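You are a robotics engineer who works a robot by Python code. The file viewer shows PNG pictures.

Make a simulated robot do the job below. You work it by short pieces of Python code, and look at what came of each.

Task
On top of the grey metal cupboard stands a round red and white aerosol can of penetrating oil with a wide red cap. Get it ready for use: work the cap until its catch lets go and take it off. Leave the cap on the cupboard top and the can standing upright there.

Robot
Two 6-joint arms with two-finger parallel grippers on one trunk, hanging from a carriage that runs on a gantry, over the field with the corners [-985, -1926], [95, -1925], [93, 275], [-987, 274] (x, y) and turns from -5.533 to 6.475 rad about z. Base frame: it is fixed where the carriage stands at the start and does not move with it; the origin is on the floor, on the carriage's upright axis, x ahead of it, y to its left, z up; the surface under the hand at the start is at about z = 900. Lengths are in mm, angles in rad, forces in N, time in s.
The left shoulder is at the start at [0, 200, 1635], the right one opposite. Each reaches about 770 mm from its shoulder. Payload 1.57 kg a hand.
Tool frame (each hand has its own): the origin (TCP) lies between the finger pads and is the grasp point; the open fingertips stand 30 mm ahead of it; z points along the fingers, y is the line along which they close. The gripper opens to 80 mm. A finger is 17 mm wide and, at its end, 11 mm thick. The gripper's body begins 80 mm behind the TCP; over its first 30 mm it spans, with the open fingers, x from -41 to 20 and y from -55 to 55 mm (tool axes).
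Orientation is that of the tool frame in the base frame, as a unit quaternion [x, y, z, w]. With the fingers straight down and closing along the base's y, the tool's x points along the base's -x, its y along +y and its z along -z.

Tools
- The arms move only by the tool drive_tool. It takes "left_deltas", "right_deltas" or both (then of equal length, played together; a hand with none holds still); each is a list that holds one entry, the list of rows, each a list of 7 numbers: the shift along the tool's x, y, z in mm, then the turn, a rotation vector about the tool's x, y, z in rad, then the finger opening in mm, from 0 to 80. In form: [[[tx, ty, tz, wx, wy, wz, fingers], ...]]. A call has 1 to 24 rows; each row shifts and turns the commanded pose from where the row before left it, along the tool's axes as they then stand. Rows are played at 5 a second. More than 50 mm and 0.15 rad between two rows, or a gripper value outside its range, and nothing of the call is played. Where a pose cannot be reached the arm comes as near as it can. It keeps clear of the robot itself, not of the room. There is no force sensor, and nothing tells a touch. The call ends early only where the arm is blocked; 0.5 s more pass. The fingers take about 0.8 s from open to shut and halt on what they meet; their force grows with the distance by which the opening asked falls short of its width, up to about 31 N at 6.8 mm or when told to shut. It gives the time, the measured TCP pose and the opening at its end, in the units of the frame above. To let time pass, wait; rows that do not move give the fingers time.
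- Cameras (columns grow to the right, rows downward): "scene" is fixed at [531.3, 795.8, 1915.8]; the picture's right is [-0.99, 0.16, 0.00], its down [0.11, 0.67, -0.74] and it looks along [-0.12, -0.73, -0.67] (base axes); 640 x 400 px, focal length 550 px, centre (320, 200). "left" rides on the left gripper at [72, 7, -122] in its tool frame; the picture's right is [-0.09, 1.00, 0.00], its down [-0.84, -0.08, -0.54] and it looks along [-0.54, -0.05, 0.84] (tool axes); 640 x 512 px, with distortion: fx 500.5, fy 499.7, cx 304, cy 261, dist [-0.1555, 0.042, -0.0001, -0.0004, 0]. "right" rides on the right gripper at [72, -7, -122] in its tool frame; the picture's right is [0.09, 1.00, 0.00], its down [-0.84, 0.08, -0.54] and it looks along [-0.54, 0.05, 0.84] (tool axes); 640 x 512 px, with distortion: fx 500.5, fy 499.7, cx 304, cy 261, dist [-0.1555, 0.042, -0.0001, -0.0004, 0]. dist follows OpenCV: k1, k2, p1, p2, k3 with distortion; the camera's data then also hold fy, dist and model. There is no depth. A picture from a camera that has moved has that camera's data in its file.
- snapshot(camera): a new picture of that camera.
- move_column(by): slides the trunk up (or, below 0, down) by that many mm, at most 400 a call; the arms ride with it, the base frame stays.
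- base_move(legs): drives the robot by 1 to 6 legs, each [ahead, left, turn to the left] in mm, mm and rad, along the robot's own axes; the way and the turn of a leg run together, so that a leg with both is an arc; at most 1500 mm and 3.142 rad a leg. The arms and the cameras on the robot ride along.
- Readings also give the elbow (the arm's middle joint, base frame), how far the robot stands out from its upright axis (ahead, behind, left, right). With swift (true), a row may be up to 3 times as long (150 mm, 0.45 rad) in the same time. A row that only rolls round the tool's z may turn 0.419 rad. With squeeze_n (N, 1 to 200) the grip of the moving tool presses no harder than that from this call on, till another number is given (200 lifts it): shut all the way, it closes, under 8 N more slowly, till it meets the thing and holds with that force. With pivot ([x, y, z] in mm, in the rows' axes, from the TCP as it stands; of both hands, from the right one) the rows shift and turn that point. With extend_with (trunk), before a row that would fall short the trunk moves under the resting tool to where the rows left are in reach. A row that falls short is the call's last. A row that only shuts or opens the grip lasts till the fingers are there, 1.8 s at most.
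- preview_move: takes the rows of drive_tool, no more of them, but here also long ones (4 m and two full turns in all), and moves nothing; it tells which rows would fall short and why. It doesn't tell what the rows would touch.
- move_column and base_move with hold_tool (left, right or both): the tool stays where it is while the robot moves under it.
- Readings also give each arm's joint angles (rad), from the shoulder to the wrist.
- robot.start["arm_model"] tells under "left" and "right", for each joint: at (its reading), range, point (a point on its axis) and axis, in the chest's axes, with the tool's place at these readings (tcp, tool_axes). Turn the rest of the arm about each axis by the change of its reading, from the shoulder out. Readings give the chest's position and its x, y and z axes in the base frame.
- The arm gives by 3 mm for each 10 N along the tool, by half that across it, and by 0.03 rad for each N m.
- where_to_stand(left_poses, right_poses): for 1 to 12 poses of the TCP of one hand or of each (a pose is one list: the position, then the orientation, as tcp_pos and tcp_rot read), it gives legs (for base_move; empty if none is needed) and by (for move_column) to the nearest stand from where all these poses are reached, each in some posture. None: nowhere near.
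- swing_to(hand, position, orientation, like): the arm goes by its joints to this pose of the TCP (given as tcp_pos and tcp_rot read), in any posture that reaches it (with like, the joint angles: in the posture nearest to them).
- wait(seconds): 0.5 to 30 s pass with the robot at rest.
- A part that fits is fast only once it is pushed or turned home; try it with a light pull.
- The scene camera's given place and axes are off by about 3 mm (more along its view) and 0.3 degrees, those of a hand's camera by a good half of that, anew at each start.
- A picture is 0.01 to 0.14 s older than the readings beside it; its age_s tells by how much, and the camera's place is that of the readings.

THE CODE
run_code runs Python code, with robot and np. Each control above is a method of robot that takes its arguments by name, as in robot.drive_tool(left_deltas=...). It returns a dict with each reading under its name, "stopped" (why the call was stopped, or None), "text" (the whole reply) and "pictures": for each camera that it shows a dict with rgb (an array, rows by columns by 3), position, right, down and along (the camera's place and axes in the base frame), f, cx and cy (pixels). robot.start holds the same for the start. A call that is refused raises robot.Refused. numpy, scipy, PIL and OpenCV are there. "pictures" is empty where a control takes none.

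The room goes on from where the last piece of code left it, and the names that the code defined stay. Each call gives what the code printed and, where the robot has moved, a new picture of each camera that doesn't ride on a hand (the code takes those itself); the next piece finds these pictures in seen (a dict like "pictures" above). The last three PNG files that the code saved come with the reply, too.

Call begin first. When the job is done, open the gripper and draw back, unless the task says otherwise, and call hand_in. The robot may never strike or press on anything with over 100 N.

Request:
begin()

```text
The code runs in /workdir/runs/start0.
clock: 0.0
left_tcp_pos: [229.8, 199.8, 999.3]
left_tcp_rot: [0.0, 0.969, 0.0, 0.247]
left_finger_gap: 80.3
left_joint angles: [0.0, -0.34, 0.0, 1.415, 0.0, -0.576, 0.0]
left_elbow: [-69.7, 199.6, 1337.9]
right_tcp_pos: [312.7, -360.4, 999.6]
right_tcp_rot: [0.0, 1.0, 0.0, 0.001]
right_finger_gap: 79.9
right_joint angles: [0.473, 0.511, 0.0, 0.449, 0.0, -0.96, -0.473]
right_elbow: [159.4, -282.3, 1388.1]
trunk travel left (down, up): [-634.0, 2.0]
robot x, y, heading: [1.2, -1.4, -0.001]
stands out: [362.0, 130.0, 263.0, 415.0]
chest position: [-0.6, -0.2, 1635.6]
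chest axes: [[1.0, 0.0, 0.0], [0.0, 1.0, 0.0], [0.0, 0.0, 1.0]]
at 0 s; pictures: scene
```

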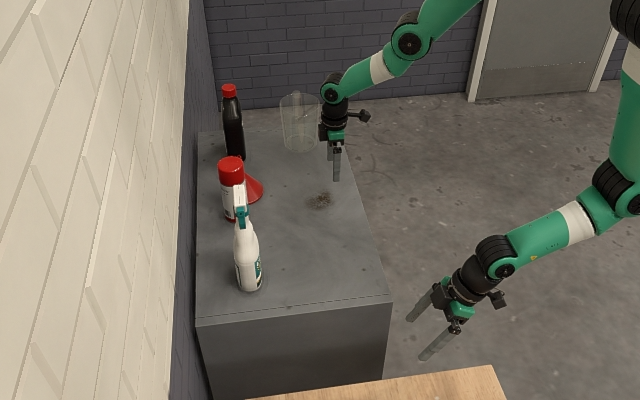

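```python
import json
from PIL import Image
print({k:(v if k!='pictures' else list(v.keys())) for k,v in robot.start.items()})
P={}
for c in ['scene','left','right']:
    r=robot.snapshot(camera=c)
    p=r['pictures'][c]; P[c]=p
    print(c,{k:v for k,v in p.items() if k!='rgb'})
    im=Image.fromarray(p['rgb'])
    if c=='scene': im=im.crop((160,60,420,340)).resize((1040,1120),Image.LANCZOS)
    im.save(c+'.png')
```

```text
{'stopped': None, 'text': 'clock: 0.0\nleft_tcp_pos: [229.8, 199.8, 999.3]\nleft_tcp_rot: [0.0, 0.969, 0.0, 0.247]\nleft_finger_gap: 80.3\nleft_joint angles: [0.0, -0.34, 0.0, 1.415, 0.0, -0.576, 0.0]\nleft_elbow: [-69.7, 199.6, 1337.9]\nright_tcp_pos: [312.7, -360.4, 999.6]\nright_tcp_rot: [0.0, 1.0, 0.0, 0.001]\nright_finger_gap: 79.9\nright_joint angles: [0.473, 0.511, 0.0, 0.449, 0.0, -0.96, -0.473]\nright_elbow: [159.4, -282.3, 1388.1]\ntrunk travel left (down, up): [-634.0, 2.0]\nrobot x, y, heading: [1.2, -1.4, -0.001]\nstands out: [362.0, 130.0, 263.0, 415.0]\nchest position: [-0.6, -0.2, 1635.6]\nchest axes: [[1.0, 0.0, 0.0], [0.0, 1.0, 0.0], [0.0, 0.0, 1.0]]', 'clock': 0.0, 'left_tcp_pos': [229.8, 199.8, 999.3], 'left_tcp_rot': [0.0, 0.969, 0.0, 0.247], 'left_finger_gap': 80.3, 'left_joint angles': [0.0, -0.34, 0.0, 1.415, 0.0, -0.576, 0.0], 'left_elbow': [-69.7, 199.6, 1337.9], 'right_tcp_pos': [312.7, -360.4, 999.6], 'right_tcp_rot': [0.0, 1.0, 0.0, 0.001], 'right_finger_gap': 79.9, 'right_joint angles': [0.473, 0.511, 0.0, 0.449, 0.0, -0.96, -0.473], 'right_elbow': [159.4, -282.3, 1388.1], 'trunk travel left (down, up)': [-634.0, 2.0], 'robot x, y, heading': [1.2, -1.4, -0.001], 'stands out': [362.0, 130.0, 263.0, 415.0], 'chest position': [-0.6, -0.2, 1635.6], 'chest axes': [[1.0, 0.0, 0.0], [0.0, 1.0, 0.0], [0.0, 0.0, 1.0]], 'pictures':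 ['scene', 'right', 'left'], 'arm_model': {'left': {'at': [0.0, -0.34034, 0.0, 1.41564, 0.0, -0.57526, -0.00017], 'range': [[-1.8675, 1.8675], [-1.15192, 2.16421], [0.0, 0.0], [0.03491, 2.56563], [-2.86234, 2.86234], [-0.95993, 2.00713], [-3.00197, 3.00197]], 'point': [[0.0, 199.6, 95.2], [0.0, 199.6, 0.0], [-30.3, 199.6, -85.6], [-69.6, 199.6, -296.7], [-19.3, 199.6, -361.8], [121.3, 199.6, -437.8], [154.9, 199.6, -499.3]], 'axis': [[0.0, 0.0, 1.0], [0.0, -1.0, 0.0], [0.0, 0.0, 0.0], [0.0, -1.0, 0.0], [-0.8798, 0.0, 0.4754], [0.0, -1.0, 0.0], [-0.4794, 0.0, 0.8776]], 'slides': [False, False, False, False, False, False, False], 'tcp': [229.2, 199.6, -635.3], 'tool_axes': [[-0.8776, 0.0, -0.4794], [0.0, 1.0, 0.0], [0.4794, 0.0, -0.8776]]}, 'right': {'at': [0.47386, 0.51191, 0.0, 0.44803, -0.00017, -0.95993, -0.47386], 'range': [[-1.8675, 1.8675], [-1.15192, 2.16421], [0.0, 0.0], [0.03491, 2.56563], [-2.86234, 2.86234], [-0.95993, 2.00713], [-3.00197, 3.00197]], 'point': [[0.0, -199.6, 95.2], [0.0, -199.6, 0.0], [39.6, -219.9, -79.2], [158.0, -280.6, -247.7], [195.7, -300.0, -318.2], [312.3, -359.7, -409.9], [312.3, -359.7, -479.9]], 'axis': [[0.0, 0.0, -1.0], [-0.4563, -0.8898, 0.0], [0.0, 0.0, 0.0], [-0.4563, -0.8898, 0.0], [0.7289, -0.3738, -0.5735], [-0.4563, -0.8898, 0.0001], [0.0, -0.0001, -1.0]], 'slides': [False, False, False, False, False, False, False], 'tcp': [312.3, -359.7, -634.9], 'tool_axes': [[-1.0, 0.0, 0.0], [0.0, 1.0, -0.0001], [0.0, -0.0001, -1.0]]}}}
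scene {'position': array([ 531.3,  795.8, 1915.8]), 'right': array([-0.9875,  0.1576,  0.    ]), 'down': array([ 0.1061,  0.665 , -0.7393]), 'along': array([-0.1165, -0.73  , -0.6734]), 'f': 549.5, 'cx': 320.0, 'cy': 200.0, 'age_s': 0.042}
left {'position': array([ 106.4,  206.9, 1072.4]), 'right': array([0.0803, 0.9958, 0.0438]), 'down': array([ 0.4742, -0.0767,  0.877 ]), 'along': array([ 0.8767, -0.0496, -0.4783]), 'f': 500.5, 'cx': 304.0, 'cy': 261.0, 'fy': 499.7, 'dist': array([-1.555e-01,  4.200e-02, -1.000e-04, -4.000e-04,  0.000e+00]), 'model': 'radial', 'age_s': 0.032}
right {'position': array([ 239.3, -365.7, 1119.9]), 'right': array([-0.0923,  0.9957, -0.0017]), 'down': array([0.8373, 0.0786, 0.5411]), 'along': array([ 0.5389,  0.0486, -0.841 ]), 'f': 500.5, 'cx': 304.0, 'cy': 261.0, 'fy': 499.7, 'dist': array([-1.555e-01,  4.200e-02, -1.000e-04, -4.000e-04,  0.000e+00]), 'model': 'radial', 'age_s': 0.044}
at 0 s; pictures: scene.png, left.png, right.png
```

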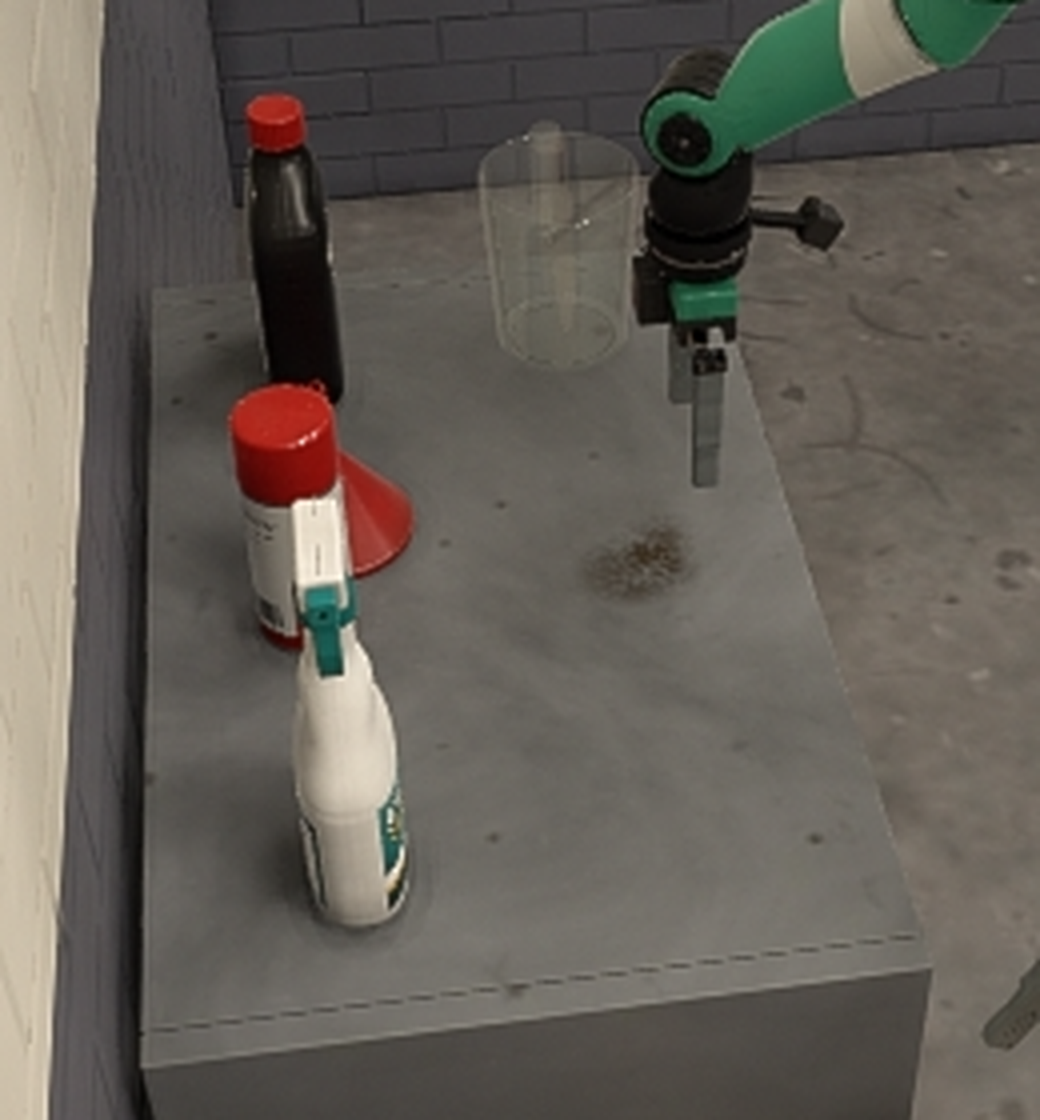

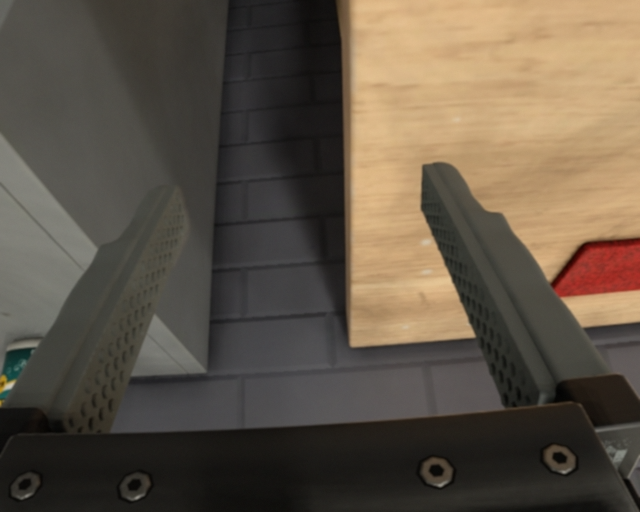

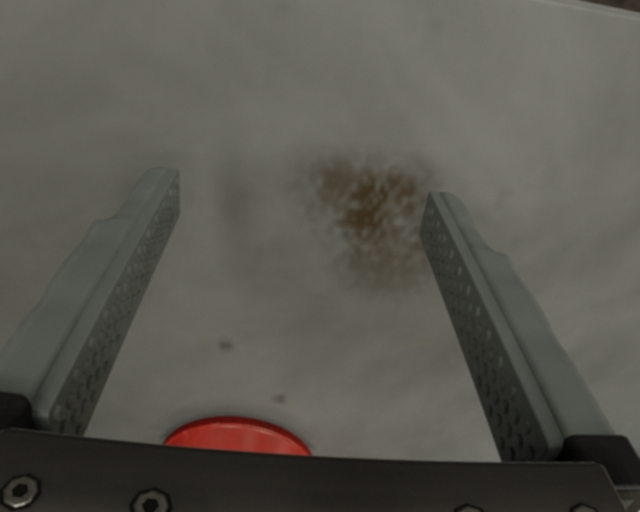

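```python
import cv2
from scipy.spatial.transform import Rotation as Rot
np.set_printoptions(precision=3,suppress=True)
def ray(p,u,v):
    if 'dist' in p:
        K=np.array([[p['f'],0,p['cx']],[0,p['fy'],p['cy']],[0,0,1]])
        xy=cv2.undistortPointsIter(np.array([[[u,v]]],float),K,np.array(p['dist']),None,None,(cv2.TERM_CRITERIA_COUNT|cv2.TERM_CRITERIA_EPS,50,1e-9))[0,0]
    else: xy=[(u-p['cx'])/p['f'],(v-p['cy'])/p['f']]
    d=xy[0]*np.array(p['right'])+xy[1]*np.array(p['down'])+np.array(p['along'])
    return np.array(p['position']),d/np.linalg.norm(d)
def onz(p,u,v,z):
    o,d=ray(p,u,v); return o+d*(z-o[2])/d[2]
def proj(p,X):
    X=np.atleast_2d(X)-np.array(p['position'])
    x=X@p['right']/(X@p['along']); y=X@p['down']/(X@p['along'])
    if 'dist' in p:
        k1,k2,p1,p2,k3=p['dist']; r2=x*x+y*y; s=1+k1*r2+k2*r2*r2
        x,y=x*s+2*p1*x*y+p2*(r2+2*x*x), y*s+p1*(r2+2*y*y)+2*p2*x*y
    return np.c_[p['cx']+p['f']*x,p['cy']+p.get('fy',p['f'])*y]
def tri(obs):
    A=np.zeros((3,3));b=np.zeros(3)
    for p,u,v in obs:
        o,d=ray(p,u,v);M=np.eye(3)-np.outer(d,d);A+=M;b+=M@o
    X=np.linalg.solve(A,b)
    return X,[proj(p,X)[0]-[u,v] for p,u,v in obs]
S=P['scene']
def c2(u,v): return 160+u/4,60+v/4
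for n,(u,v) in dict(c1=(142,1066),c2=(930,968),c3=(153,290),c4=(715,270),spray=(358,890),can=(300,622),funnel=(355,525),black=(300,385),jug=(562,333),stain=(645,560)).items():
    print(n,onz(S,*c2(u,v),900))
print(tri([(S,*c2(655,557)),(P['right'],362,205)]))
print(tri([(S,*c2(500,505)),(P['right'],226,346)]))
print(tri([(S,*c2(445,543)),(P['right'],279,398)]))
for z in (1060,1080,1100,1120): print(z,onz(S,*c2(282,415),z))
for z in (1100,1130,1150,1170): print('spr',z,onz(S,*c2(320,545),z))
```

```text
c1 [689.84   58.126 900.   ]
c2 [246.729  61.777 900.   ]
c3 [ 686.938 -680.35   900.   ]
c4 [ 241.666 -637.186  900.   ]
spray [565.131 -46.447 900.   ]
can [ 588.722 -280.526  900.   ]
funnel [ 546.427 -372.604  900.   ]
black [ 577.26  -538.665  900.   ]
jug [ 374.069 -572.563  900.   ]
stain [ 352.175 -304.838  900.   ]
(array([ 346.305, -323.833,  887.738]), [array([-1.515, -0.735]), array([ 4.896, -7.841])])
(array([ 445.733, -391.494,  893.022]), [array([-1.022, -1.165]), array([ 4.723, -5.744])])
(array([ 488.144, -356.698,  893.508]), [array([-1.023, -1.195]), array([ 4.24 , -5.361])])
1060 [ 582.459 -299.642 1060.   ]
1080 [ 581.264 -274.042 1080.   ]
1100 [ 580.068 -248.441 1100.   ]
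1120 [ 578.873 -222.841 1120.   ]
spr 1100 [ 563.699 -128.79  1100.   ]
spr 1130 [ 562.507  -94.79  1130.   ]
spr 1150 [ 561.713  -72.123 1150.   ]
spr 1170 [ 560.919  -49.456 1170.   ]
at 0 s; pictures: none, as the robot has not moved
```

```python
from scipy.optimize import least_squares
AM=robot.start['arm_model']
ST=dict(robot.start)
def upd(r):
    for k,v in r.items():
        if k not in('pictures',): ST[k]=v
    return r
def fk(h,q,pts=False):
    m=AM[h]; R=np.eye(3); t=np.zeros(3); out=[]
    for i in range(7):
        a=np.array(m['axis'][i],float); p=np.array(m['point'][i],float)
        out.append(R@p+t)
        if np.linalg.norm(a)<.5: continue
        Ri=Rot.from_rotvec(a/np.linalg.norm(a)*(q[i]-m['at'][i])).as_matrix()
        t=R@(p-Ri@p)+t; R=R@Ri
    pos=R@np.array(m['tcp'])+t; Rt=R@np.array(m['tool_axes']).T
    return (pos,Rt,out) if pts else (pos,Rt)
def chest(): return np.array(ST['chest position']),np.array(ST['chest axes']).T
IDX=[0,1,3,4,5,6]
def ik(h,pos,R,q0=None,ch=None,n=12):
    cp,cR=ch if ch is not None else chest()
    pl=cR.T@(np.array(pos)-cp); Rl=cR.T@R
    rg=np.array(AM[h]['range'])[IDX]
    def f(x):
        q=np.zeros(7);q[IDX]=x;p,Rr=fk(h,q)
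        return np.r_[p-pl,300*Rot.from_matrix(Rl.T@Rr).as_rotvec()]
    sols=[];rng=np.random.default_rng(0)
    starts=[np.clip(np.array(q0)[IDX],rg[:,0]+1e-4,rg[:,1]-1e-4)] if q0 is not None else [rng.uniform(rg[:,0],rg[:,1])*0.8+0.2*rg.mean(1) for _ in range(n)]
    for s in starts:
        o=least_squares(f,s,bounds=(rg[:,0],rg[:,1]),max_nfev=60)
        q=np.zeros(7);q[IDX]=o.x;e=np.linalg.norm(o.fun)
        if q0 is not None: return q,e
        if e<1.5 and not any(np.abs(q-s2).max()<.05 for s2 in sols): sols.append(q)
    return sols
def Rtool(yaw,down,roll=0):
    # z points at heading yaw, 'down' degrees under the horizontal; roll 0: camera below/behind
    y=np.radians(yaw);d=np.radians(down)
    z=np.array([np.cos(y)*np.cos(d),np.sin(y)*np.cos(d),-np.sin(d)]);Y=np.array([-np.sin(y),np.cos(y),0]);X=np.cross(Y,z)
    return np.c_[X,Y,z]@Rot.from_rotvec([0,0,np.radians(roll)]).as_matrix()
def pose(h): return np.array(ST[h+'_tcp_pos']),Rot.from_quat(ST[h+'_tcp_rot']).as_matrix()
GR={'left':80,'right':80}
def mkrows(p0,R0,p1,R1,g,step=25,astep=0.1,n=None):
    rv=Rot.from_matrix(R0.T@R1).as_rotvec()
    if n is None: n=max(1,int(np.ceil(max(np.linalg.norm(p1-p0)/step,np.linalg.norm(rv)/astep))))
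    rows=[];R=R0.copy()
    for i in range(n):
        rows.append([*map(float,R.T@(p1-p0)/n),*map(float,rv/n),float(g)]);R=R@Rot.from_rotvec(rv/n).as_matrix()
    return rows
def show(r=None):
    for h in('left','right'):
        p,R=pose(h);print(h,p,'z',R[:,2],'y',R[:,1],'gap',ST[h+'_finger_gap'],'q',ST[h+'_joint angles'])
    print('t',ST['clock'],'base',ST['robot x, y, heading'],'chest',ST['chest position'],'stopped',ST['stopped'])
def go(h,p1,R1=None,g=None,step=25,astep=0.1,**kw):
    p0,R0=pose(h)
    if R1 is None:R1=R0
    if g is not None: GR[h]=g
    rows=mkrows(p0,R0,np.array(p1,float),R1,GR[h],step,astep)
    for i in range(0,len(rows),24):
        r=upd(robot.drive_tool(**{h+'_deltas':[rows[i:i+24]]},**kw))
        if r['stopped']: print('STOPPED',r['stopped']);break
    p,R=pose(h);print(h,'at',p,'err',p-p1,'rot err',np.degrees(Rot.from_matrix(R@R1.T).as_rotvec()),'gap',ST[h+'_finger_gap'])
    return r
def snap(c,name=None,crop=None,sc=1,rot=False):
    r=upd(robot.snapshot(camera=c));p=r['pictures'][c];im=Image.fromarray(p['rgb'])
    if crop: im=im.crop(crop)
    if sc!=1: im=im.resize((int(im.width*sc),int(im.height*sc)),Image.LANCZOS)
    if rot: im=im.rotate(180)
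    im.save((name or c)+'.png');return p
for pos,dn in [((400,-290,1130),55),((420,-290,1160),60),((420,-290,1180),65),((380,-290,1080),45),((440,-290,1160),70)]:
    print(pos,dn,ik('right',pos,Rtool(0,dn)))
```

```text
(400, -290, 1130) 55 []
(420, -290, 1160) 60 []
(420, -290, 1180) 65 []
(380, -290, 1080) 45 [array([ 0.386, -0.043,  0.   ,  1.355, -2.665,  0.62 ,  2.464]), array([ 0.387, -0.043,  0.   ,  1.355,  0.477, -0.62 , -0.679])]
(440, -290, 1160) 70 []
at 0 s; pictures: none, as the robot has not moved
```

```python
def path_ok(h,p1,R1,p0=None,R0=None,q=None,n=10,ch=None):
    if p0 is None:p0,R0=pose(h)
    if q is None:q=ST[h+'_joint angles']
    rv=Rot.from_matrix(R0.T@R1).as_rotvec();worst=0
    for s in np.linspace(0,1,n+1)[1:]:
        q,e=ik(h,p0+(np.array(p1)-p0)*s,R0@Rot.from_rotvec(rv*s).as_matrix(),q0=q,ch=ch);worst=max(worst,e)
    return q,worst
print(path_ok('right',(330,-340,1020),Rtool(0,60)))
print(path_ok('right',(400,-290,1070),Rtool(0,42)))
go('right',(400,-290,1070),Rtool(0,42))
show()
A=snap('right','r1',rot=True,sc=1.5)
```

```text
(array([ 0.572,  0.071,  0.   ,  1.106,  0.401, -0.766, -0.804]), np.float64(5.002011084422001))
(array([ 0.369,  0.027,  0.   ,  1.189,  0.607, -0.489, -0.803]), np.float64(8.134049315381331))
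right at [ 312.9 -359.6 1000. ] err [-87.1 -69.6 -70. ] rot err [-0.048 47.427  0.108] gap 79.9
left [229.8 199.8 999.3] z [ 0.48   0.    -0.877] y [0. 1. 0.] gap 80.3 q [0.0, -0.34, 0.0, 1.415, 0.0, -0.576, 0.0]
right [ 312.9 -359.6 1000. ] z [ 0.01  0.   -1.  ] y [-0.002  1.    -0.   ] gap 79.9 q [0.471, 0.504, 0.0, 0.463, 0.003, -0.958, -0.473]
t 0.8 base [1.2, -1.4, -0.001] chest [-0.6, -0.2, 1635.6] stopped None
at 1 s; pictures: scene, r1.png
```

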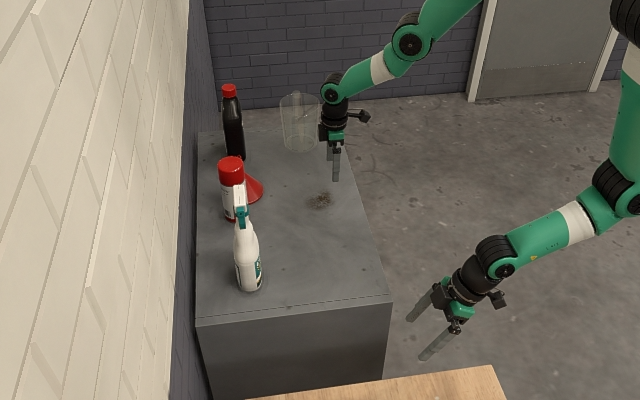

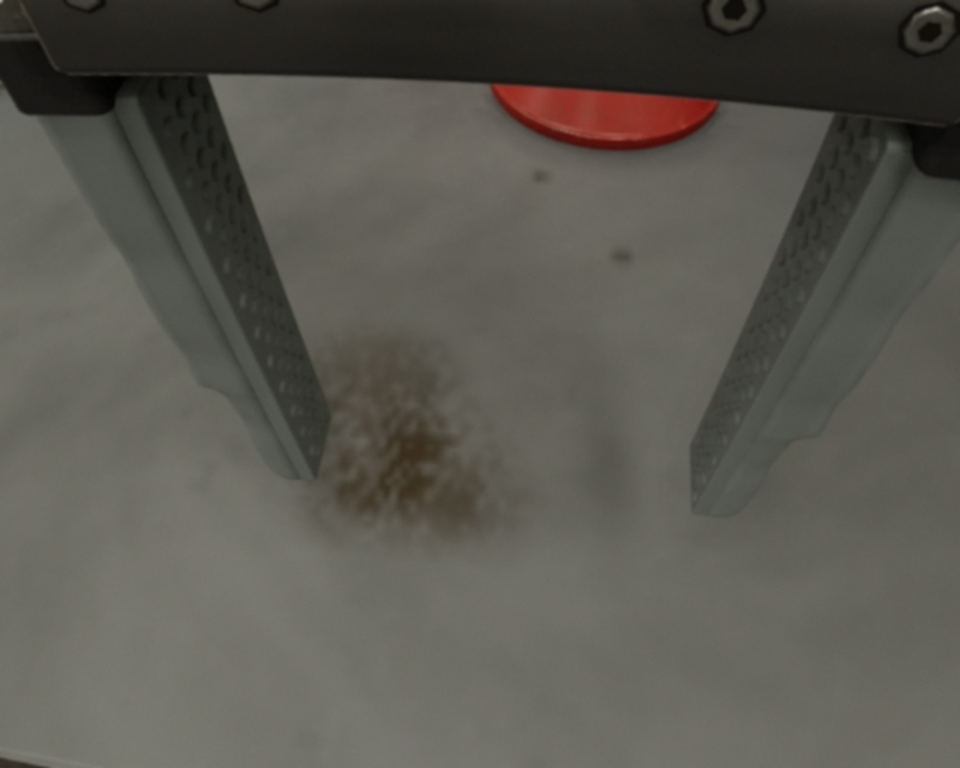

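```python
print(ST['text'][:300])
def fkw(h,q,ch=None):
    cp,cR=ch if ch is not None else chest();p,R=fk(h,q);return cp+cR@p,cR@R
def rows_from(poses,p0,R0,g):
    rows=[]
    for p,R in poses:
        rows.append([*map(float,R0.T@(p-p0)),*map(float,Rot.from_matrix(R0.T@R).as_rotvec()),float(g)]);p0,R0=p,R
    return rows
def play(h,rows,**kw):
    for i in range(0,len(rows),24):
        r=upd(robot.drive_tool(**{h+'_deltas':[rows[i:i+24]]},**kw))
        extra=[l for l in r['text'].split('\n') if not any(l.startswith(k) for k in('clock','left_','right_','trunk travel','robot x','stands out','chest'))]
        if extra: print(extra)
        if r['stopped'] or any('short' in l for l in extra): print('STOPPED',r['stopped']);break
    return r
def go(h,p1,R1=None,g=None,step=25,astep=0.1,**kw):
    p0,R0=pose(h)
    if R1 is None:R1=R0
    if g is not None: GR[h]=g
    r=play(h,mkrows(p0,R0,np.array(p1,float),R1,GR[h],step,astep),**kw)
    p,R=pose(h);print(h,'at',p,'err',p-p1,'rot err',np.degrees(Rot.from_matrix(R@R1.T).as_rotvec()),'gap',ST[h+'_finger_gap'])
    return r
def jpath(h,q1,step=30,astep=0.11):
    q0=np.array(ST[h+'_joint angles']);q1=np.array(q1)
    for n in range(2,200):
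        ps=[fkw(h,q0+(q1-q0)*s) for s in np.linspace(0,1,n+1)]
        if all(np.linalg.norm(a[0]-b[0])<step and Rot.from_matrix(a[1].T@b[1]).magnitude()<astep for a,b in zip(ps,ps[1:])):break
    return ps[1:]
def goj(h,q1,dry=False):
    ps=jpath(h,q1)
    if dry:
        for p,R in ps[::2]:print(p,R[:,2])
        return
    r=play(h,rows_from(ps,*pose(h),GR[h]));p,R=pose(h);print(h,'at',p,'err',p-ps[-1][0],'q',ST[h+'_joint angles']);return r
q,e=ik('right',(400,-290,1070),Rtool(0,42),q0=[0.369,0.027,0,1.189,0.607,-0.489,-0.803])
goj('right',q,True)
goj('right',q)
A=snap('right','r1',rot=True,sc=1.5)
```

```text
taken
[ 330.477 -347.618  997.549] [ 0.117  0.011 -0.993]
[ 360.362 -326.727 1002.438] [ 0.325  0.027 -0.946]
[ 383.023 -309.057 1020.895] [ 0.514  0.028 -0.858]
[ 396.792 -295.273 1051.159] [ 0.675  0.013 -0.738]
["right joints allow a turn about the tool's z of: [3.84, -2.094]"]
right at [ 399.3 -290.6 1073.1] err [-0.7 -0.6  3.1] q [0.374, 0.017, 0.0, 1.215, 0.595, -0.504, -0.787]
at 3 s; pictures: scene, r1.png
```

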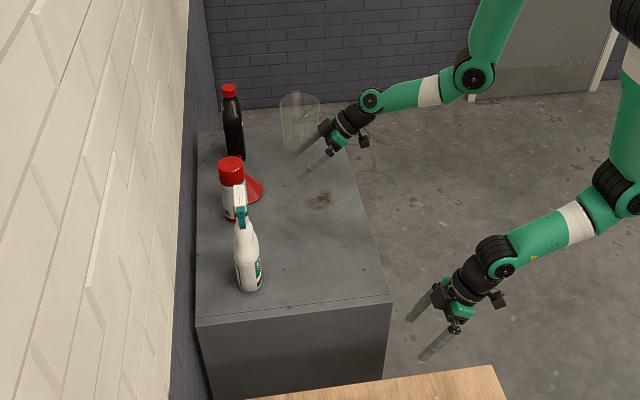

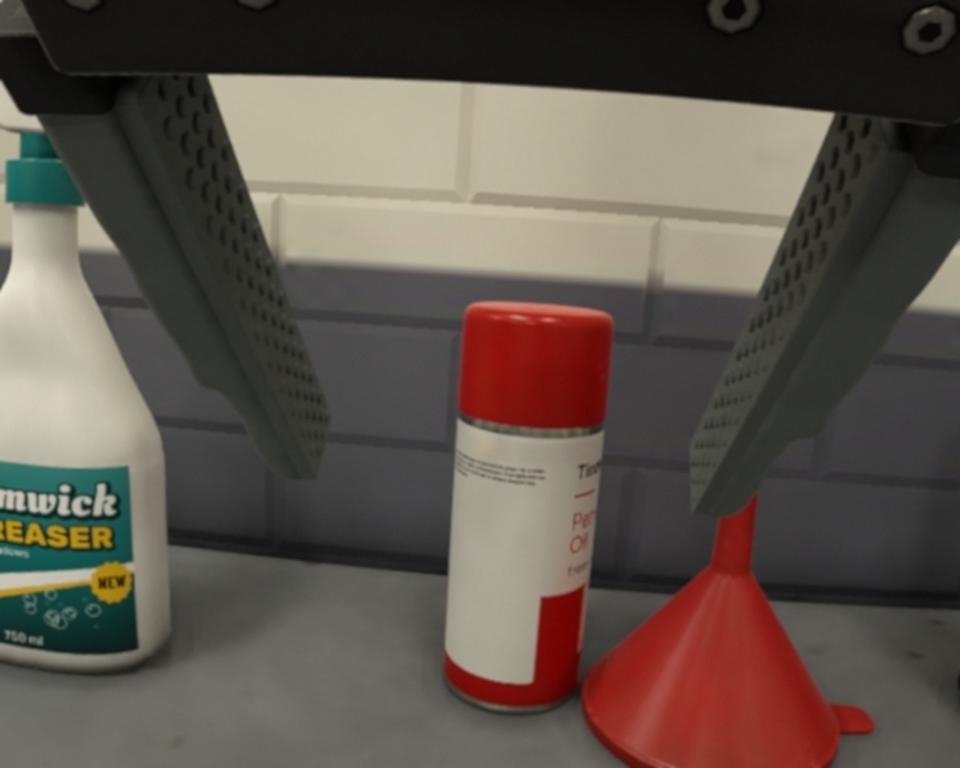

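```python
def ur(u,v,sc=1.5): return 639.5-u/sc, 511.5-v/sc
print('top',tri([(A,*ur(539,312)),(S,159.5+282/4,59.5+415/4)]))
for n,(u,v) in dict(tl=(464,318),tr=(613,326),bl=(444,672),br=(579,684),bf=(510,714),capbl=(458,411),capbr=(606,421)).items():
    o,d=ray(A,*ur(u,v)); print(n,o+d*(585-o[0])/d[0], onz(A,*ur(u,v),900))
print('funnel',[onz(A,*ur(u,v),902) for u,v in[(583,700),(838,735),(872,722)]])
print('spray',[onz(A,*ur(u,v),902) for u,v in[(170,640),(100,672)]])
Image.fromarray(A['rgb']).rotate(180).crop((270,180,440,490)).resize((680,1240),Image.LANCZOS).save('z.png')
```

```text
top (array([ 583.32 , -293.246, 1071.136]), [array([ 3.579, -3.998]), array([-0.253, -1.389])])
tl [ 585.    -262.903 1068.911] [2477.429  -63.17   900.   ]
tr [ 585.    -327.835 1070.005] [2564.063 -513.265  900.   ]
bl [ 585.    -262.349  896.856] [ 579.906 -262.895  900.   ]
br [ 585.    -327.953  896.725] [ 579.698 -327.455  900.   ]
bf [ 585.    -295.865  876.705] [ 550.694 -296.016  900.   ]
capbl [ 585.    -262.571 1027.237] [1170.997 -200.125  900.   ]
capbr [ 585.    -328.438 1027.732] [1177.419 -385.04   900.   ]
funnel [array([ 563.284, -328.486,  902.   ]), array([ 546.597, -440.811,  902.   ]), array([ 557.488, -461.019,  902.   ])]
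spray [array([ 575.673, -126.337,  902.   ]), array([ 540.379, -109.372,  902.   ])]
at 3 s; pictures: z.png
```

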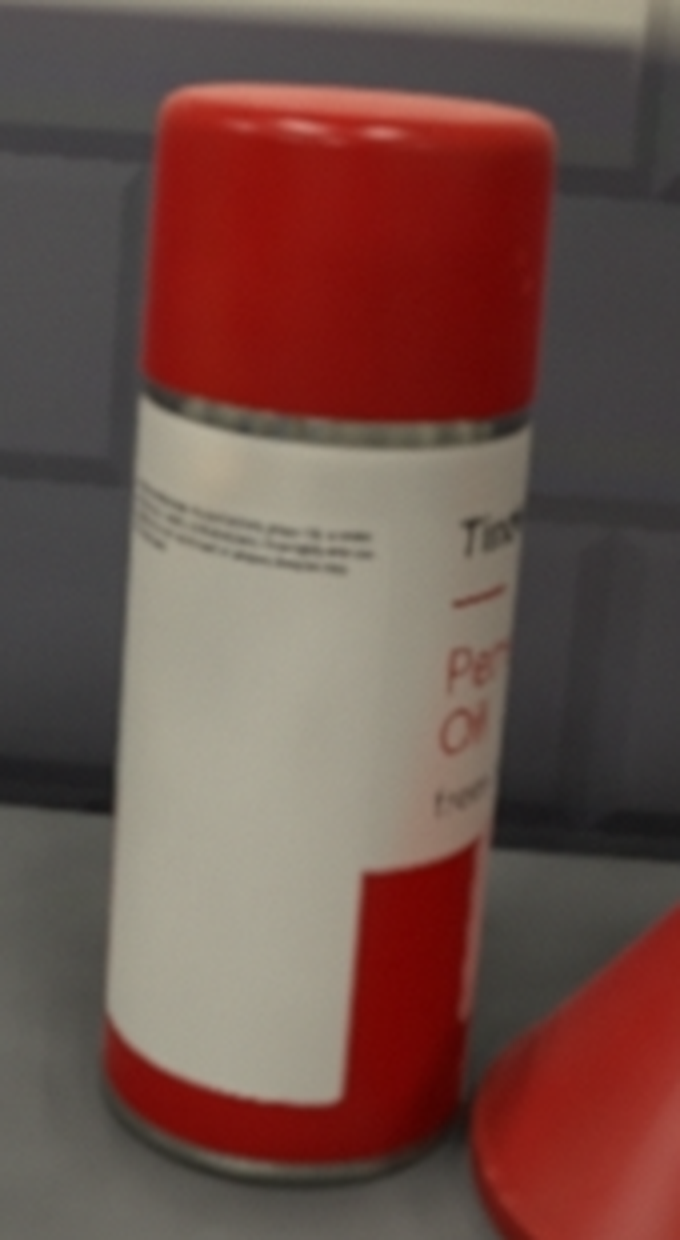

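```python
q0=np.array(ST['right_joint angles'])
g=q0.copy();g[6]+=np.pi
q1,e=ik('right',(420,-290,1120),Rtool(0,25,180),q0=g);print(q1,e)
q2,e=ik('right',(520,-295,1140),Rtool(0,20,180),q0=q1);print(q2,e)
goj('right',q1,True)
```

```text
[ 0.394 -0.018  0.     1.214  1.326 -0.367  1.659] 2.681558616212783e-13
[ 0.298  0.354  0.     0.695  2.071 -0.32   0.943] 2.92505733669377e-13
[ 399.896 -289.969 1074.874] [ 0.751  0.004 -0.66 ]
[ 402.032 -288.015 1077.997] [ 0.765  0.012 -0.644]
[ 404.088 -286.378 1081.212] [ 0.779  0.019 -0.627]
[ 406.057 -285.059 1084.498] [ 0.793  0.025 -0.609]
[ 407.93  -284.056 1087.836] [ 0.806  0.029 -0.592]
[ 409.7   -283.363 1091.206] [ 0.818  0.032 -0.574]
[ 411.361 -282.978 1094.59 ] [ 0.83   0.034 -0.556]
[ 412.905 -282.894 1097.968] [ 0.842  0.034 -0.539]
[ 414.326 -283.104 1101.323] [ 0.853  0.032 -0.521]
[ 415.619 -283.6   1104.636] [ 0.863  0.03  -0.504]
[ 416.779 -284.372 1107.89 ] [ 0.873  0.026 -0.487]
[ 417.801 -285.41  1111.069] [ 0.882  0.021 -0.47 ]
[ 418.681 -286.702 1114.157] [ 0.891  0.015 -0.454]
[ 419.415 -288.236 1117.139] [ 0.899  0.008 -0.438]
[ 420. -290. 1120.] [ 0.906  0.    -0.423]
at 3 s; pictures: none, as the robot has not moved
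```

```python
goj('right',q1)
B=snap('right','r1',sc=1.5)
go('right',(520,-295,1140),Rtool(0,22,180))
B2=snap('right','r2',sc=1.5)
show()
```

```text
["right joints allow a turn about the tool's z of: [1.745, -4.189]"]
["right joints allow a turn about the tool's z of: [1.396, -4.538]"]
right at [ 421.5 -288.7 1116.2] err [ 1.5  1.3 -3.8] q [0.393, -0.009, 0.0, 1.19, 1.365, -0.363, 1.616]
["right joints allow a turn about the tool's z of: [1.745, -4.189]"]
right at [ 520.1 -295.7 1141. ] err [ 0.1 -0.7  1. ] rot err [-0.411  0.27  -0.416] gap 79.9
left [229.8 199.8 999.2] z [ 0.48   0.    -0.877] y [0. 1. 0.] gap 80.3 q [0.0, -0.34, 0.0, 1.415, 0.0, -0.574, 0.0]
right [ 520.1 -295.7 1141. ] z [ 0.925 -0.009 -0.379] y [-0.007 -1.     0.007] gap 79.9 q [0.295, 0.325, 0.0, 0.792, 1.761, -0.269, 1.255]
t 11.3 base [1.2, -1.4, -0.001] chest [-0.6, -0.2, 1635.6] stopped None
at 11 s; pictures: scene, r1.png, r2.png
```

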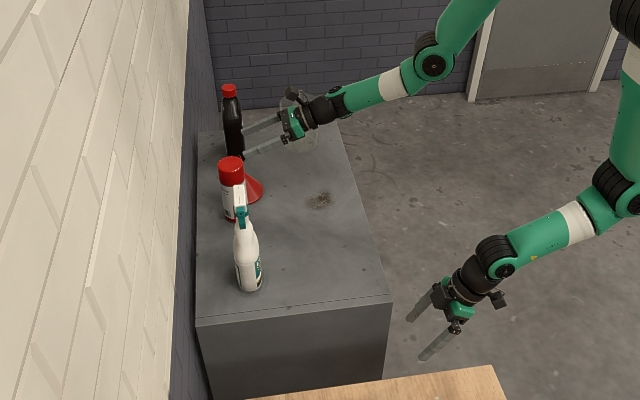

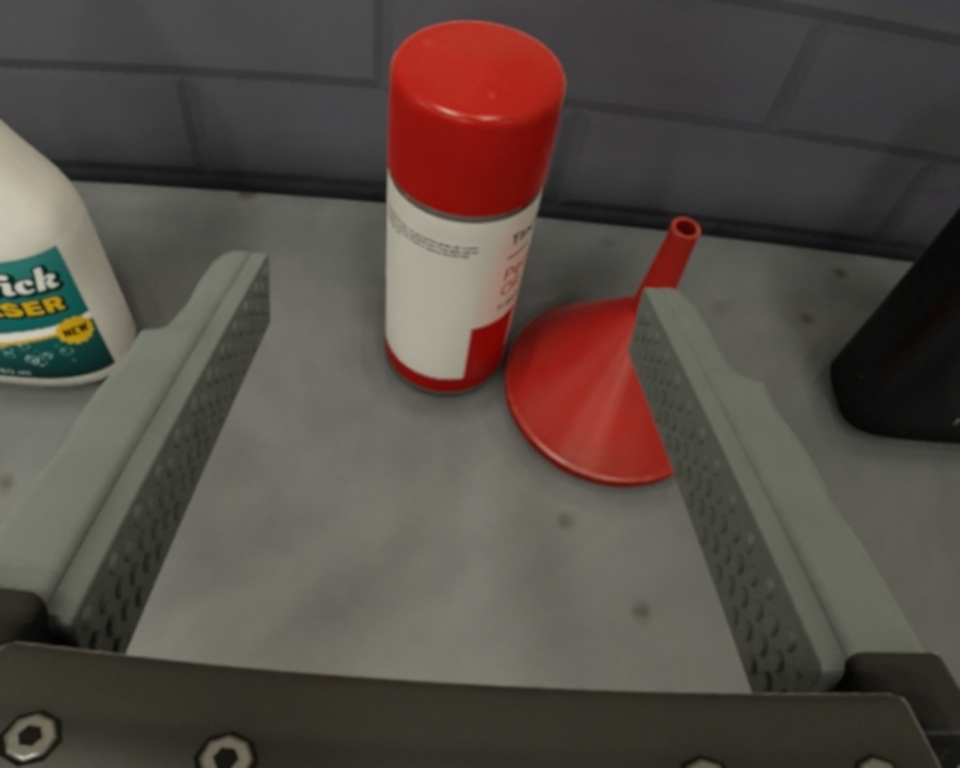

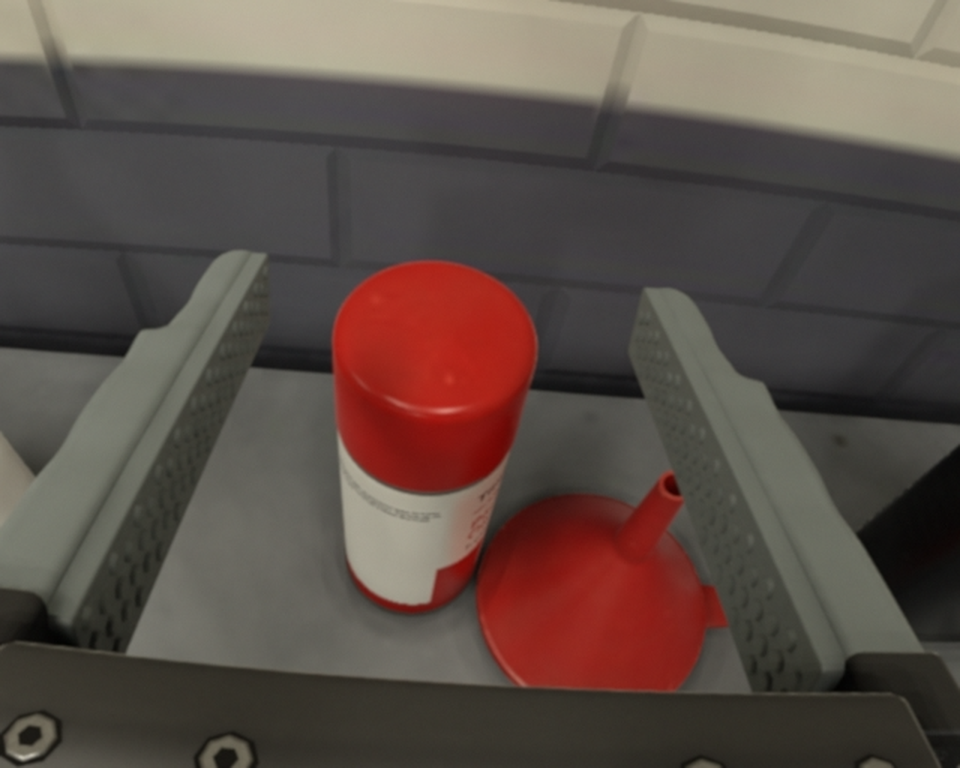

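```python
def circ(c,r,z,n=360):
    a=np.linspace(0,2*np.pi,n);return np.c_[c[0]+r*np.cos(a),c[1]+r*np.sin(a),np.full(n,z)]
def us(u,v,sc=1.5):return (u+.5)/sc-.5,(v+.5)/sc-.5
obs=[(B2,'t',[us(*x) for x in[(333,345),(538,350),(432,261),(360,288),(510,291)]]),
     (B2,'c',[us(*x) for x in[(425,492),(370,475),(480,479)]]),
     (B2,'b',[us(*x) for x in[(412,614),(370,600),(455,600)]]),
     (B,'t',[us(*x) for x in[(470,20),(391,75),(566,88)]]),
     (B,'c',[us(*x) for x in[(472,217),(420,204),(520,208)]]),
     (B,'b',[us(*x) for x in[(445,394),(405,380),(485,383)]]),
     (A,'t',[ur(*x) for x in[(464,318),(613,326)]]),
     (A,'c',[ur(*x) for x in[(458,411),(606,421),(535,428)]]),
     (A,'b',[ur(*x) for x in[(510,714),(450,688),(570,699)]])]
def res(x):
    o=[]
    for p,k,pts in obs:
        uv=proj(p,circ(x[:2],x[2]-(1 if k=='b' else 0),{'t':x[3],'c':x[4],'b':x[5]}[k],1500))
        for q in pts:o.append(np.min(np.linalg.norm(uv-q,axis=1)))
    return o
o=least_squares(res,[585,-295,33,1070,1027,900],diff_step=1e-4);print(o.x,np.array(o.fun))
print('spout',tri([(B,*us(685,227)),(B2,*us(673,485))]))
print('spot',tri([(B,*us(565,520)),(P['right'],279,398)]),tri([(B,*us(641,609)),(P['right'],226,346)]))
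C=o.x[:2]
for bx in (0,60):
  for dz in (-200,-260,-320):
    ch=(np.array([bx,-295,1635+dz]),np.eye(3))
    print(bx,dz)
    print('  L',ik('left',(*C,975),Rtool(-40,10,180),ch=ch,n=8))
    print('  R',ik('right',(*C,1050),Rtool(35,10,180),ch=ch,n=8))
```

```text
[ 577.564 -295.596   32.201 1071.823 1030.69   902.303] [1.979 0.248 1.303 2.168 0.576 0.357 0.248 0.296 0.289 0.413 1.475 2.863
 0.187 1.554 0.262 1.26  0.07  0.326 1.156 0.065 2.203 0.502 0.342 0.093
 1.123 0.859 0.129 0.664]
spout (array([ 557.431, -384.463, 1025.072]), [array([ 0.379, -0.017]), array([-0.42 ,  0.018])])
spot (array([ 479.73 , -358.093,  904.91 ]), [array([ 2.013, -0.811]), array([ 2.302, -1.022])]) (array([ 437.286, -391.443,  906.599]), [array([ 1.75 , -0.638]), array([ 2.08 , -0.877])])
0 -200
  L []
  R [array([-0.18 ,  0.57 ,  0.   ,  0.666,  1.878, -0.446,  1.153]), array([-0.18 ,  0.569,  0.   ,  0.667, -1.266,  0.446, -1.987])]
0 -260
  L []
  R [array([-0.18 ,  0.471,  0.   ,  1.11 ,  1.154, -0.467,  1.951]), array([-0.18 ,  0.47 ,  0.   ,  1.111, -1.989,  0.467, -1.188])]
0 -320
  L [array([-0.141,  0.526,  0.   ,  0.948,  1.395, -0.557,  1.669]), array([-0.141,  0.527,  0.   ,  0.948, -1.746,  0.558, -1.473])]
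  R [array([-0.18 ,  0.469,  0.   ,  1.366, -2.344,  0.612, -0.777]), array([-0.18 ,  0.469,  0.   ,  1.365,  0.799, -0.612,  2.363])]
60 -200
  L []
  R [array([-0.211,  0.277,  0.   ,  1.163,  1.431, -0.398,  1.649]), array([-0.211,  0.277,  0.   ,  1.164, -1.713,  0.398, -1.49 ])]
60 -260
  L [array([-0.164,  0.335,  0.   ,  1.006,  1.618, -0.525,  1.414]), array([-0.165,  0.335,  0.   ,  1.006, -1.524,  0.525, -1.727])]
  R [array([-0.211,  0.246,  0.   ,  1.464,  0.91 , -0.507,  2.225]), array([-0.211,  0.246,  0.   ,  1.465, -2.233,  0.508, -0.915])]
60 -320
  L [array([-0.164,  0.28 ,  0.   ,  1.351,  1.149, -0.581,  1.961]), array([-0.165,  0.28 ,  0.   ,  1.351, -1.992,  0.581, -1.181])]
  R [array([-0.211,  0.271,  0.   ,  1.684,  0.654, -0.682,  2.532]), array([-0.211,  0.27 ,  0.   ,  1.684, -2.489,  0.683, -0.609])]
at 11 s; pictures: none, as the robot has not moved
```

```python
ch=(np.array([30,-260,1325.]),np.eye(3))
W=np.array([460,-260.])
print('L pick',ik('left',(*C,975),Rtool(-30,10,180),ch=ch,n=8))
print('L work',ik('left',(*W,975),Rtool(-45,10,180),ch=ch,n=8))
for hd in (10,40,65):
  for z in (1053,1120):
    print('R work',hd,z,ik('right',(*W,z),Rtool(hd,10,180),ch=ch,n=8))
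qL=ik('left',(340,130,1395),Rtool(-35,10,180),n=8);qR=ik('right',(320,-150,1430),Rtool(35,10,180),n=8)
print(qL,qR)
```

```text
L pick [array([-0.336,  0.379,  0.   ,  1.156,  0.923, -0.232,  2.198]), array([-0.336,  0.379,  0.   ,  1.156, -2.218,  0.232, -0.943])]
L work [array([-0.156,  0.02 ,  0.   ,  1.655, -1.986,  0.687, -1.179]), array([-0.156,  0.02 ,  0.   ,  1.655,  1.156, -0.686,  1.963])]
R work 10 1053 [array([-0.651,  0.018,  0.   ,  1.99 ,  2.434,  0.768,  0.641]), array([-0.65 ,  0.018,  0.   ,  1.99 , -0.707, -0.768, -2.502])]
R work 10 1120 [array([-0.651,  0.116,  0.   ,  2.181,  2.576,  1.001,  0.419])]
R work 40 1053 [array([-0.217,  0.019,  0.   ,  1.989, -2.429,  0.771, -0.646]), array([-0.216,  0.02 ,  0.   ,  1.988,  0.714, -0.771,  2.495])]
R work 40 1120 [array([-0.217,  0.117,  0.   ,  2.18 , -2.57 ,  1.004, -0.423])]
R work 65 1053 [array([ 0.003,  0.241,  0.   ,  1.697, -1.905,  1.242, -1.109])]
R work 65 1120 [array([ 0.003,  0.318,  0.   ,  1.882, -1.976,  1.337, -0.855])]
[array([ 0.348, -0.262,  0.   ,  2.407, -2.083,  1.181, -0.838])] [array([ 0.507, -0.226,  0.   ,  2.55 , -2.015,  1.373, -0.733])]
at 11 s; pictures: none, as the robot has not moved
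```

```python
def quat(R): return [float(x) for x in Rot.from_matrix(R).as_quat()]
go('right',(450,-280,1230),Rtool(5,15,180))
qL=ik('left',(350,110,1345),Rtool(-35,10,180),n=8);qR=ik('right',(350,-140,1385),Rtool(35,10,180),n=8)
print(qL,qR)
qL=[q for q in qL if q[5]>0][0];qR=[q for q in qR if q[5]>0][0]
r=upd(robot.swing_to(hand='right',position=[350,-140,1385],orientation=quat(Rtool(35,10,180)),like=[float(x) for x in qR]));print(r['text'])
```

```text
["right joints allow a turn about the tool's z of: [1.047, -4.887]"]
right at [ 449.9 -281.7 1229.6] err [-0.1 -1.7 -0.4] rot err [ 0.2   -0.107  0.206] gap 79.9
[array([ 0.219, -0.306,  0.   ,  2.219, -2.059,  0.967, -1.006]), array([ 0.215, -0.308,  0.   ,  2.218,  1.081, -0.96 ,  2.135])] [array([ 0.378, -0.233,  0.   ,  2.338, -2.048,  1.184, -0.889])]
clock: 17.0
left_tcp_pos: [229.8, 199.8, 999.2]
left_tcp_rot: [0.0, 0.969, 0.0, 0.247]
left_finger_gap: 80.3
left_joint angles: [0.0, -0.34, 0.0, 1.415, 0.0, -0.576, 0.0]
left_elbow: [-69.7, 199.6, 1337.9]
right_tcp_pos: [348.5, -141.3, 1384.8]
right_tcp_rot: [0.731, 0.23, 0.613, -0.191]
right_finger_gap: 79.9
right_joint angles: [0.379, -0.234, 0.0, 2.346, -2.053, 1.187, -0.883]
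right_elbow: [-38.4, -183.0, 1329.9]
trunk travel left (down, up): [-634.0, 2.0]
robot x, y, heading: [1.2, -1.4, -0.001]
stands out: [405.0, 130.0, 263.0, 326.0]
chest position: [-0.6, -0.2, 1635.6]
chest axes: [[1.0, 0.0, 0.0], [0.0, 1.0, 0.0], [0.0, 0.0, 1.0]]
at 17 s; pictures: scene
```

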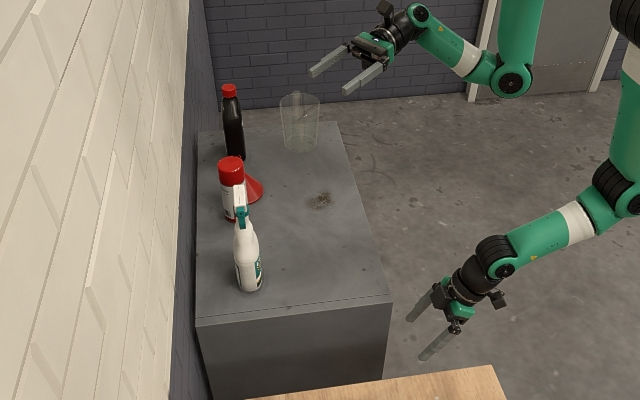

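```python
go('left',(290,200,1120),Rtool(0,35))
r=upd(robot.swing_to(hand='left',position=[350,120,1345],orientation=quat(Rtool(-30,10,180)),like=[float(x) for x in qL]));show()
r=upd(robot.base_move(legs=[[30,-260,0]]));print(r['text'])
```

```text
["left joints allow a turn about the tool's z of: [2.967, -2.967]"]
left at [ 289.3  198.9 1119.8] err [-0.7 -1.1 -0.2] rot err [ 0.203 -0.026  0.106] gap 80.3
left [ 350.9  120.5 1345.3] z [ 0.854 -0.49  -0.173] y [-0.498 -0.867 -0.005] gap 80.3 q [0.195, -0.347, 0.0, 2.253, -2.133, 0.871, -0.951]
right [ 348.5 -141.3 1384.8] z [ 0.808  0.563 -0.177] y [ 0.572 -0.82   0.   ] gap 79.9 q [0.379, -0.234, 0.0, 2.346, -2.053, 1.189, -0.881]
t 21.7 base [1.2, -1.4, -0.001] chest [-0.6, -0.2, 1635.6] stopped None
clock: 23.7
left_tcp_pos: [379.5, -136.2, 1345.2]
left_tcp_rot: [0.74, -0.199, 0.621, 0.166]
left_finger_gap: 80.3
left_joint angles: [0.194, -0.347, 0.0, 2.253, -2.133, 0.869, -0.948]
left_elbow: [-41.4, -70.5, 1336.9]
right_tcp_pos: [379.2, -396.4, 1386.0]
right_tcp_rot: [0.732, 0.23, 0.612, -0.192]
right_finger_gap: 79.9
right_joint angles: [0.379, -0.234, 0.0, 2.346, -2.053, 1.189, -0.881]
right_elbow: [-8.8, -440.9, 1331.4]
trunk travel left (down, up): [-634.0, 2.0]
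robot x, y, heading: [30.8, -257.0, 0.003]
stands out: [405.0, 134.0, 290.0, 326.0]
chest position: [28.3, -255.5, 1634.7]
chest axes: [[1.0, 0.0, 0.0], [0.0, 1.0, 0.0], [0.0, 0.0, 1.0]]
at 24 s; pictures: scene
```

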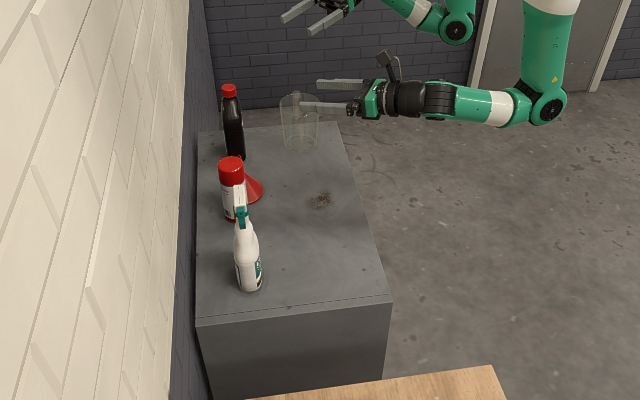

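```python
r=upd(robot.move_column(by=-270));show()
for hd,dn in((-30,10),(-35,15),(-35,20)):
    print(hd,dn,path_ok('left',(*C,975),Rtool(hd,dn,180)))
L1=snap('left','l1',sc=1.5);R1=snap('right','r1',sc=1.5)
```

```text
left [ 379.1 -136.8 1076.6] z [ 0.853 -0.493 -0.173] y [-0.501 -0.866 -0.002] gap 80.3 q [0.192, -0.349, 0.0, 2.248, -2.129, 0.866, -0.955]
right [ 378.8 -396.9 1116.5] z [ 0.808  0.563 -0.175] y [ 0.572 -0.82   0.001] gap 79.9 q [0.379, -0.236, 0.0, 2.34, -2.051, 1.183, -0.888]
t 27.6 base [29.1, -255.4, 0.002] chest [29.5, -257.0, 1366.8] stopped None
-30 10 (array([-0.344,  0.443,  0.   ,  0.865, -1.126,  0.197, -2.055]), np.float64(4.358687811320033e-11))
-35 15 (array([-0.298,  0.45 ,  0.   ,  0.938, -1.859,  0.316, -1.353]), np.float64(1.9759464817710374e-12))
-35 20 (array([-0.302,  0.451,  0.   ,  1.019, -2.291,  0.39 , -0.921]), np.float64(2.2546474647407927e-12))
at 28 s; pictures: scene, l1.png, r1.png
```

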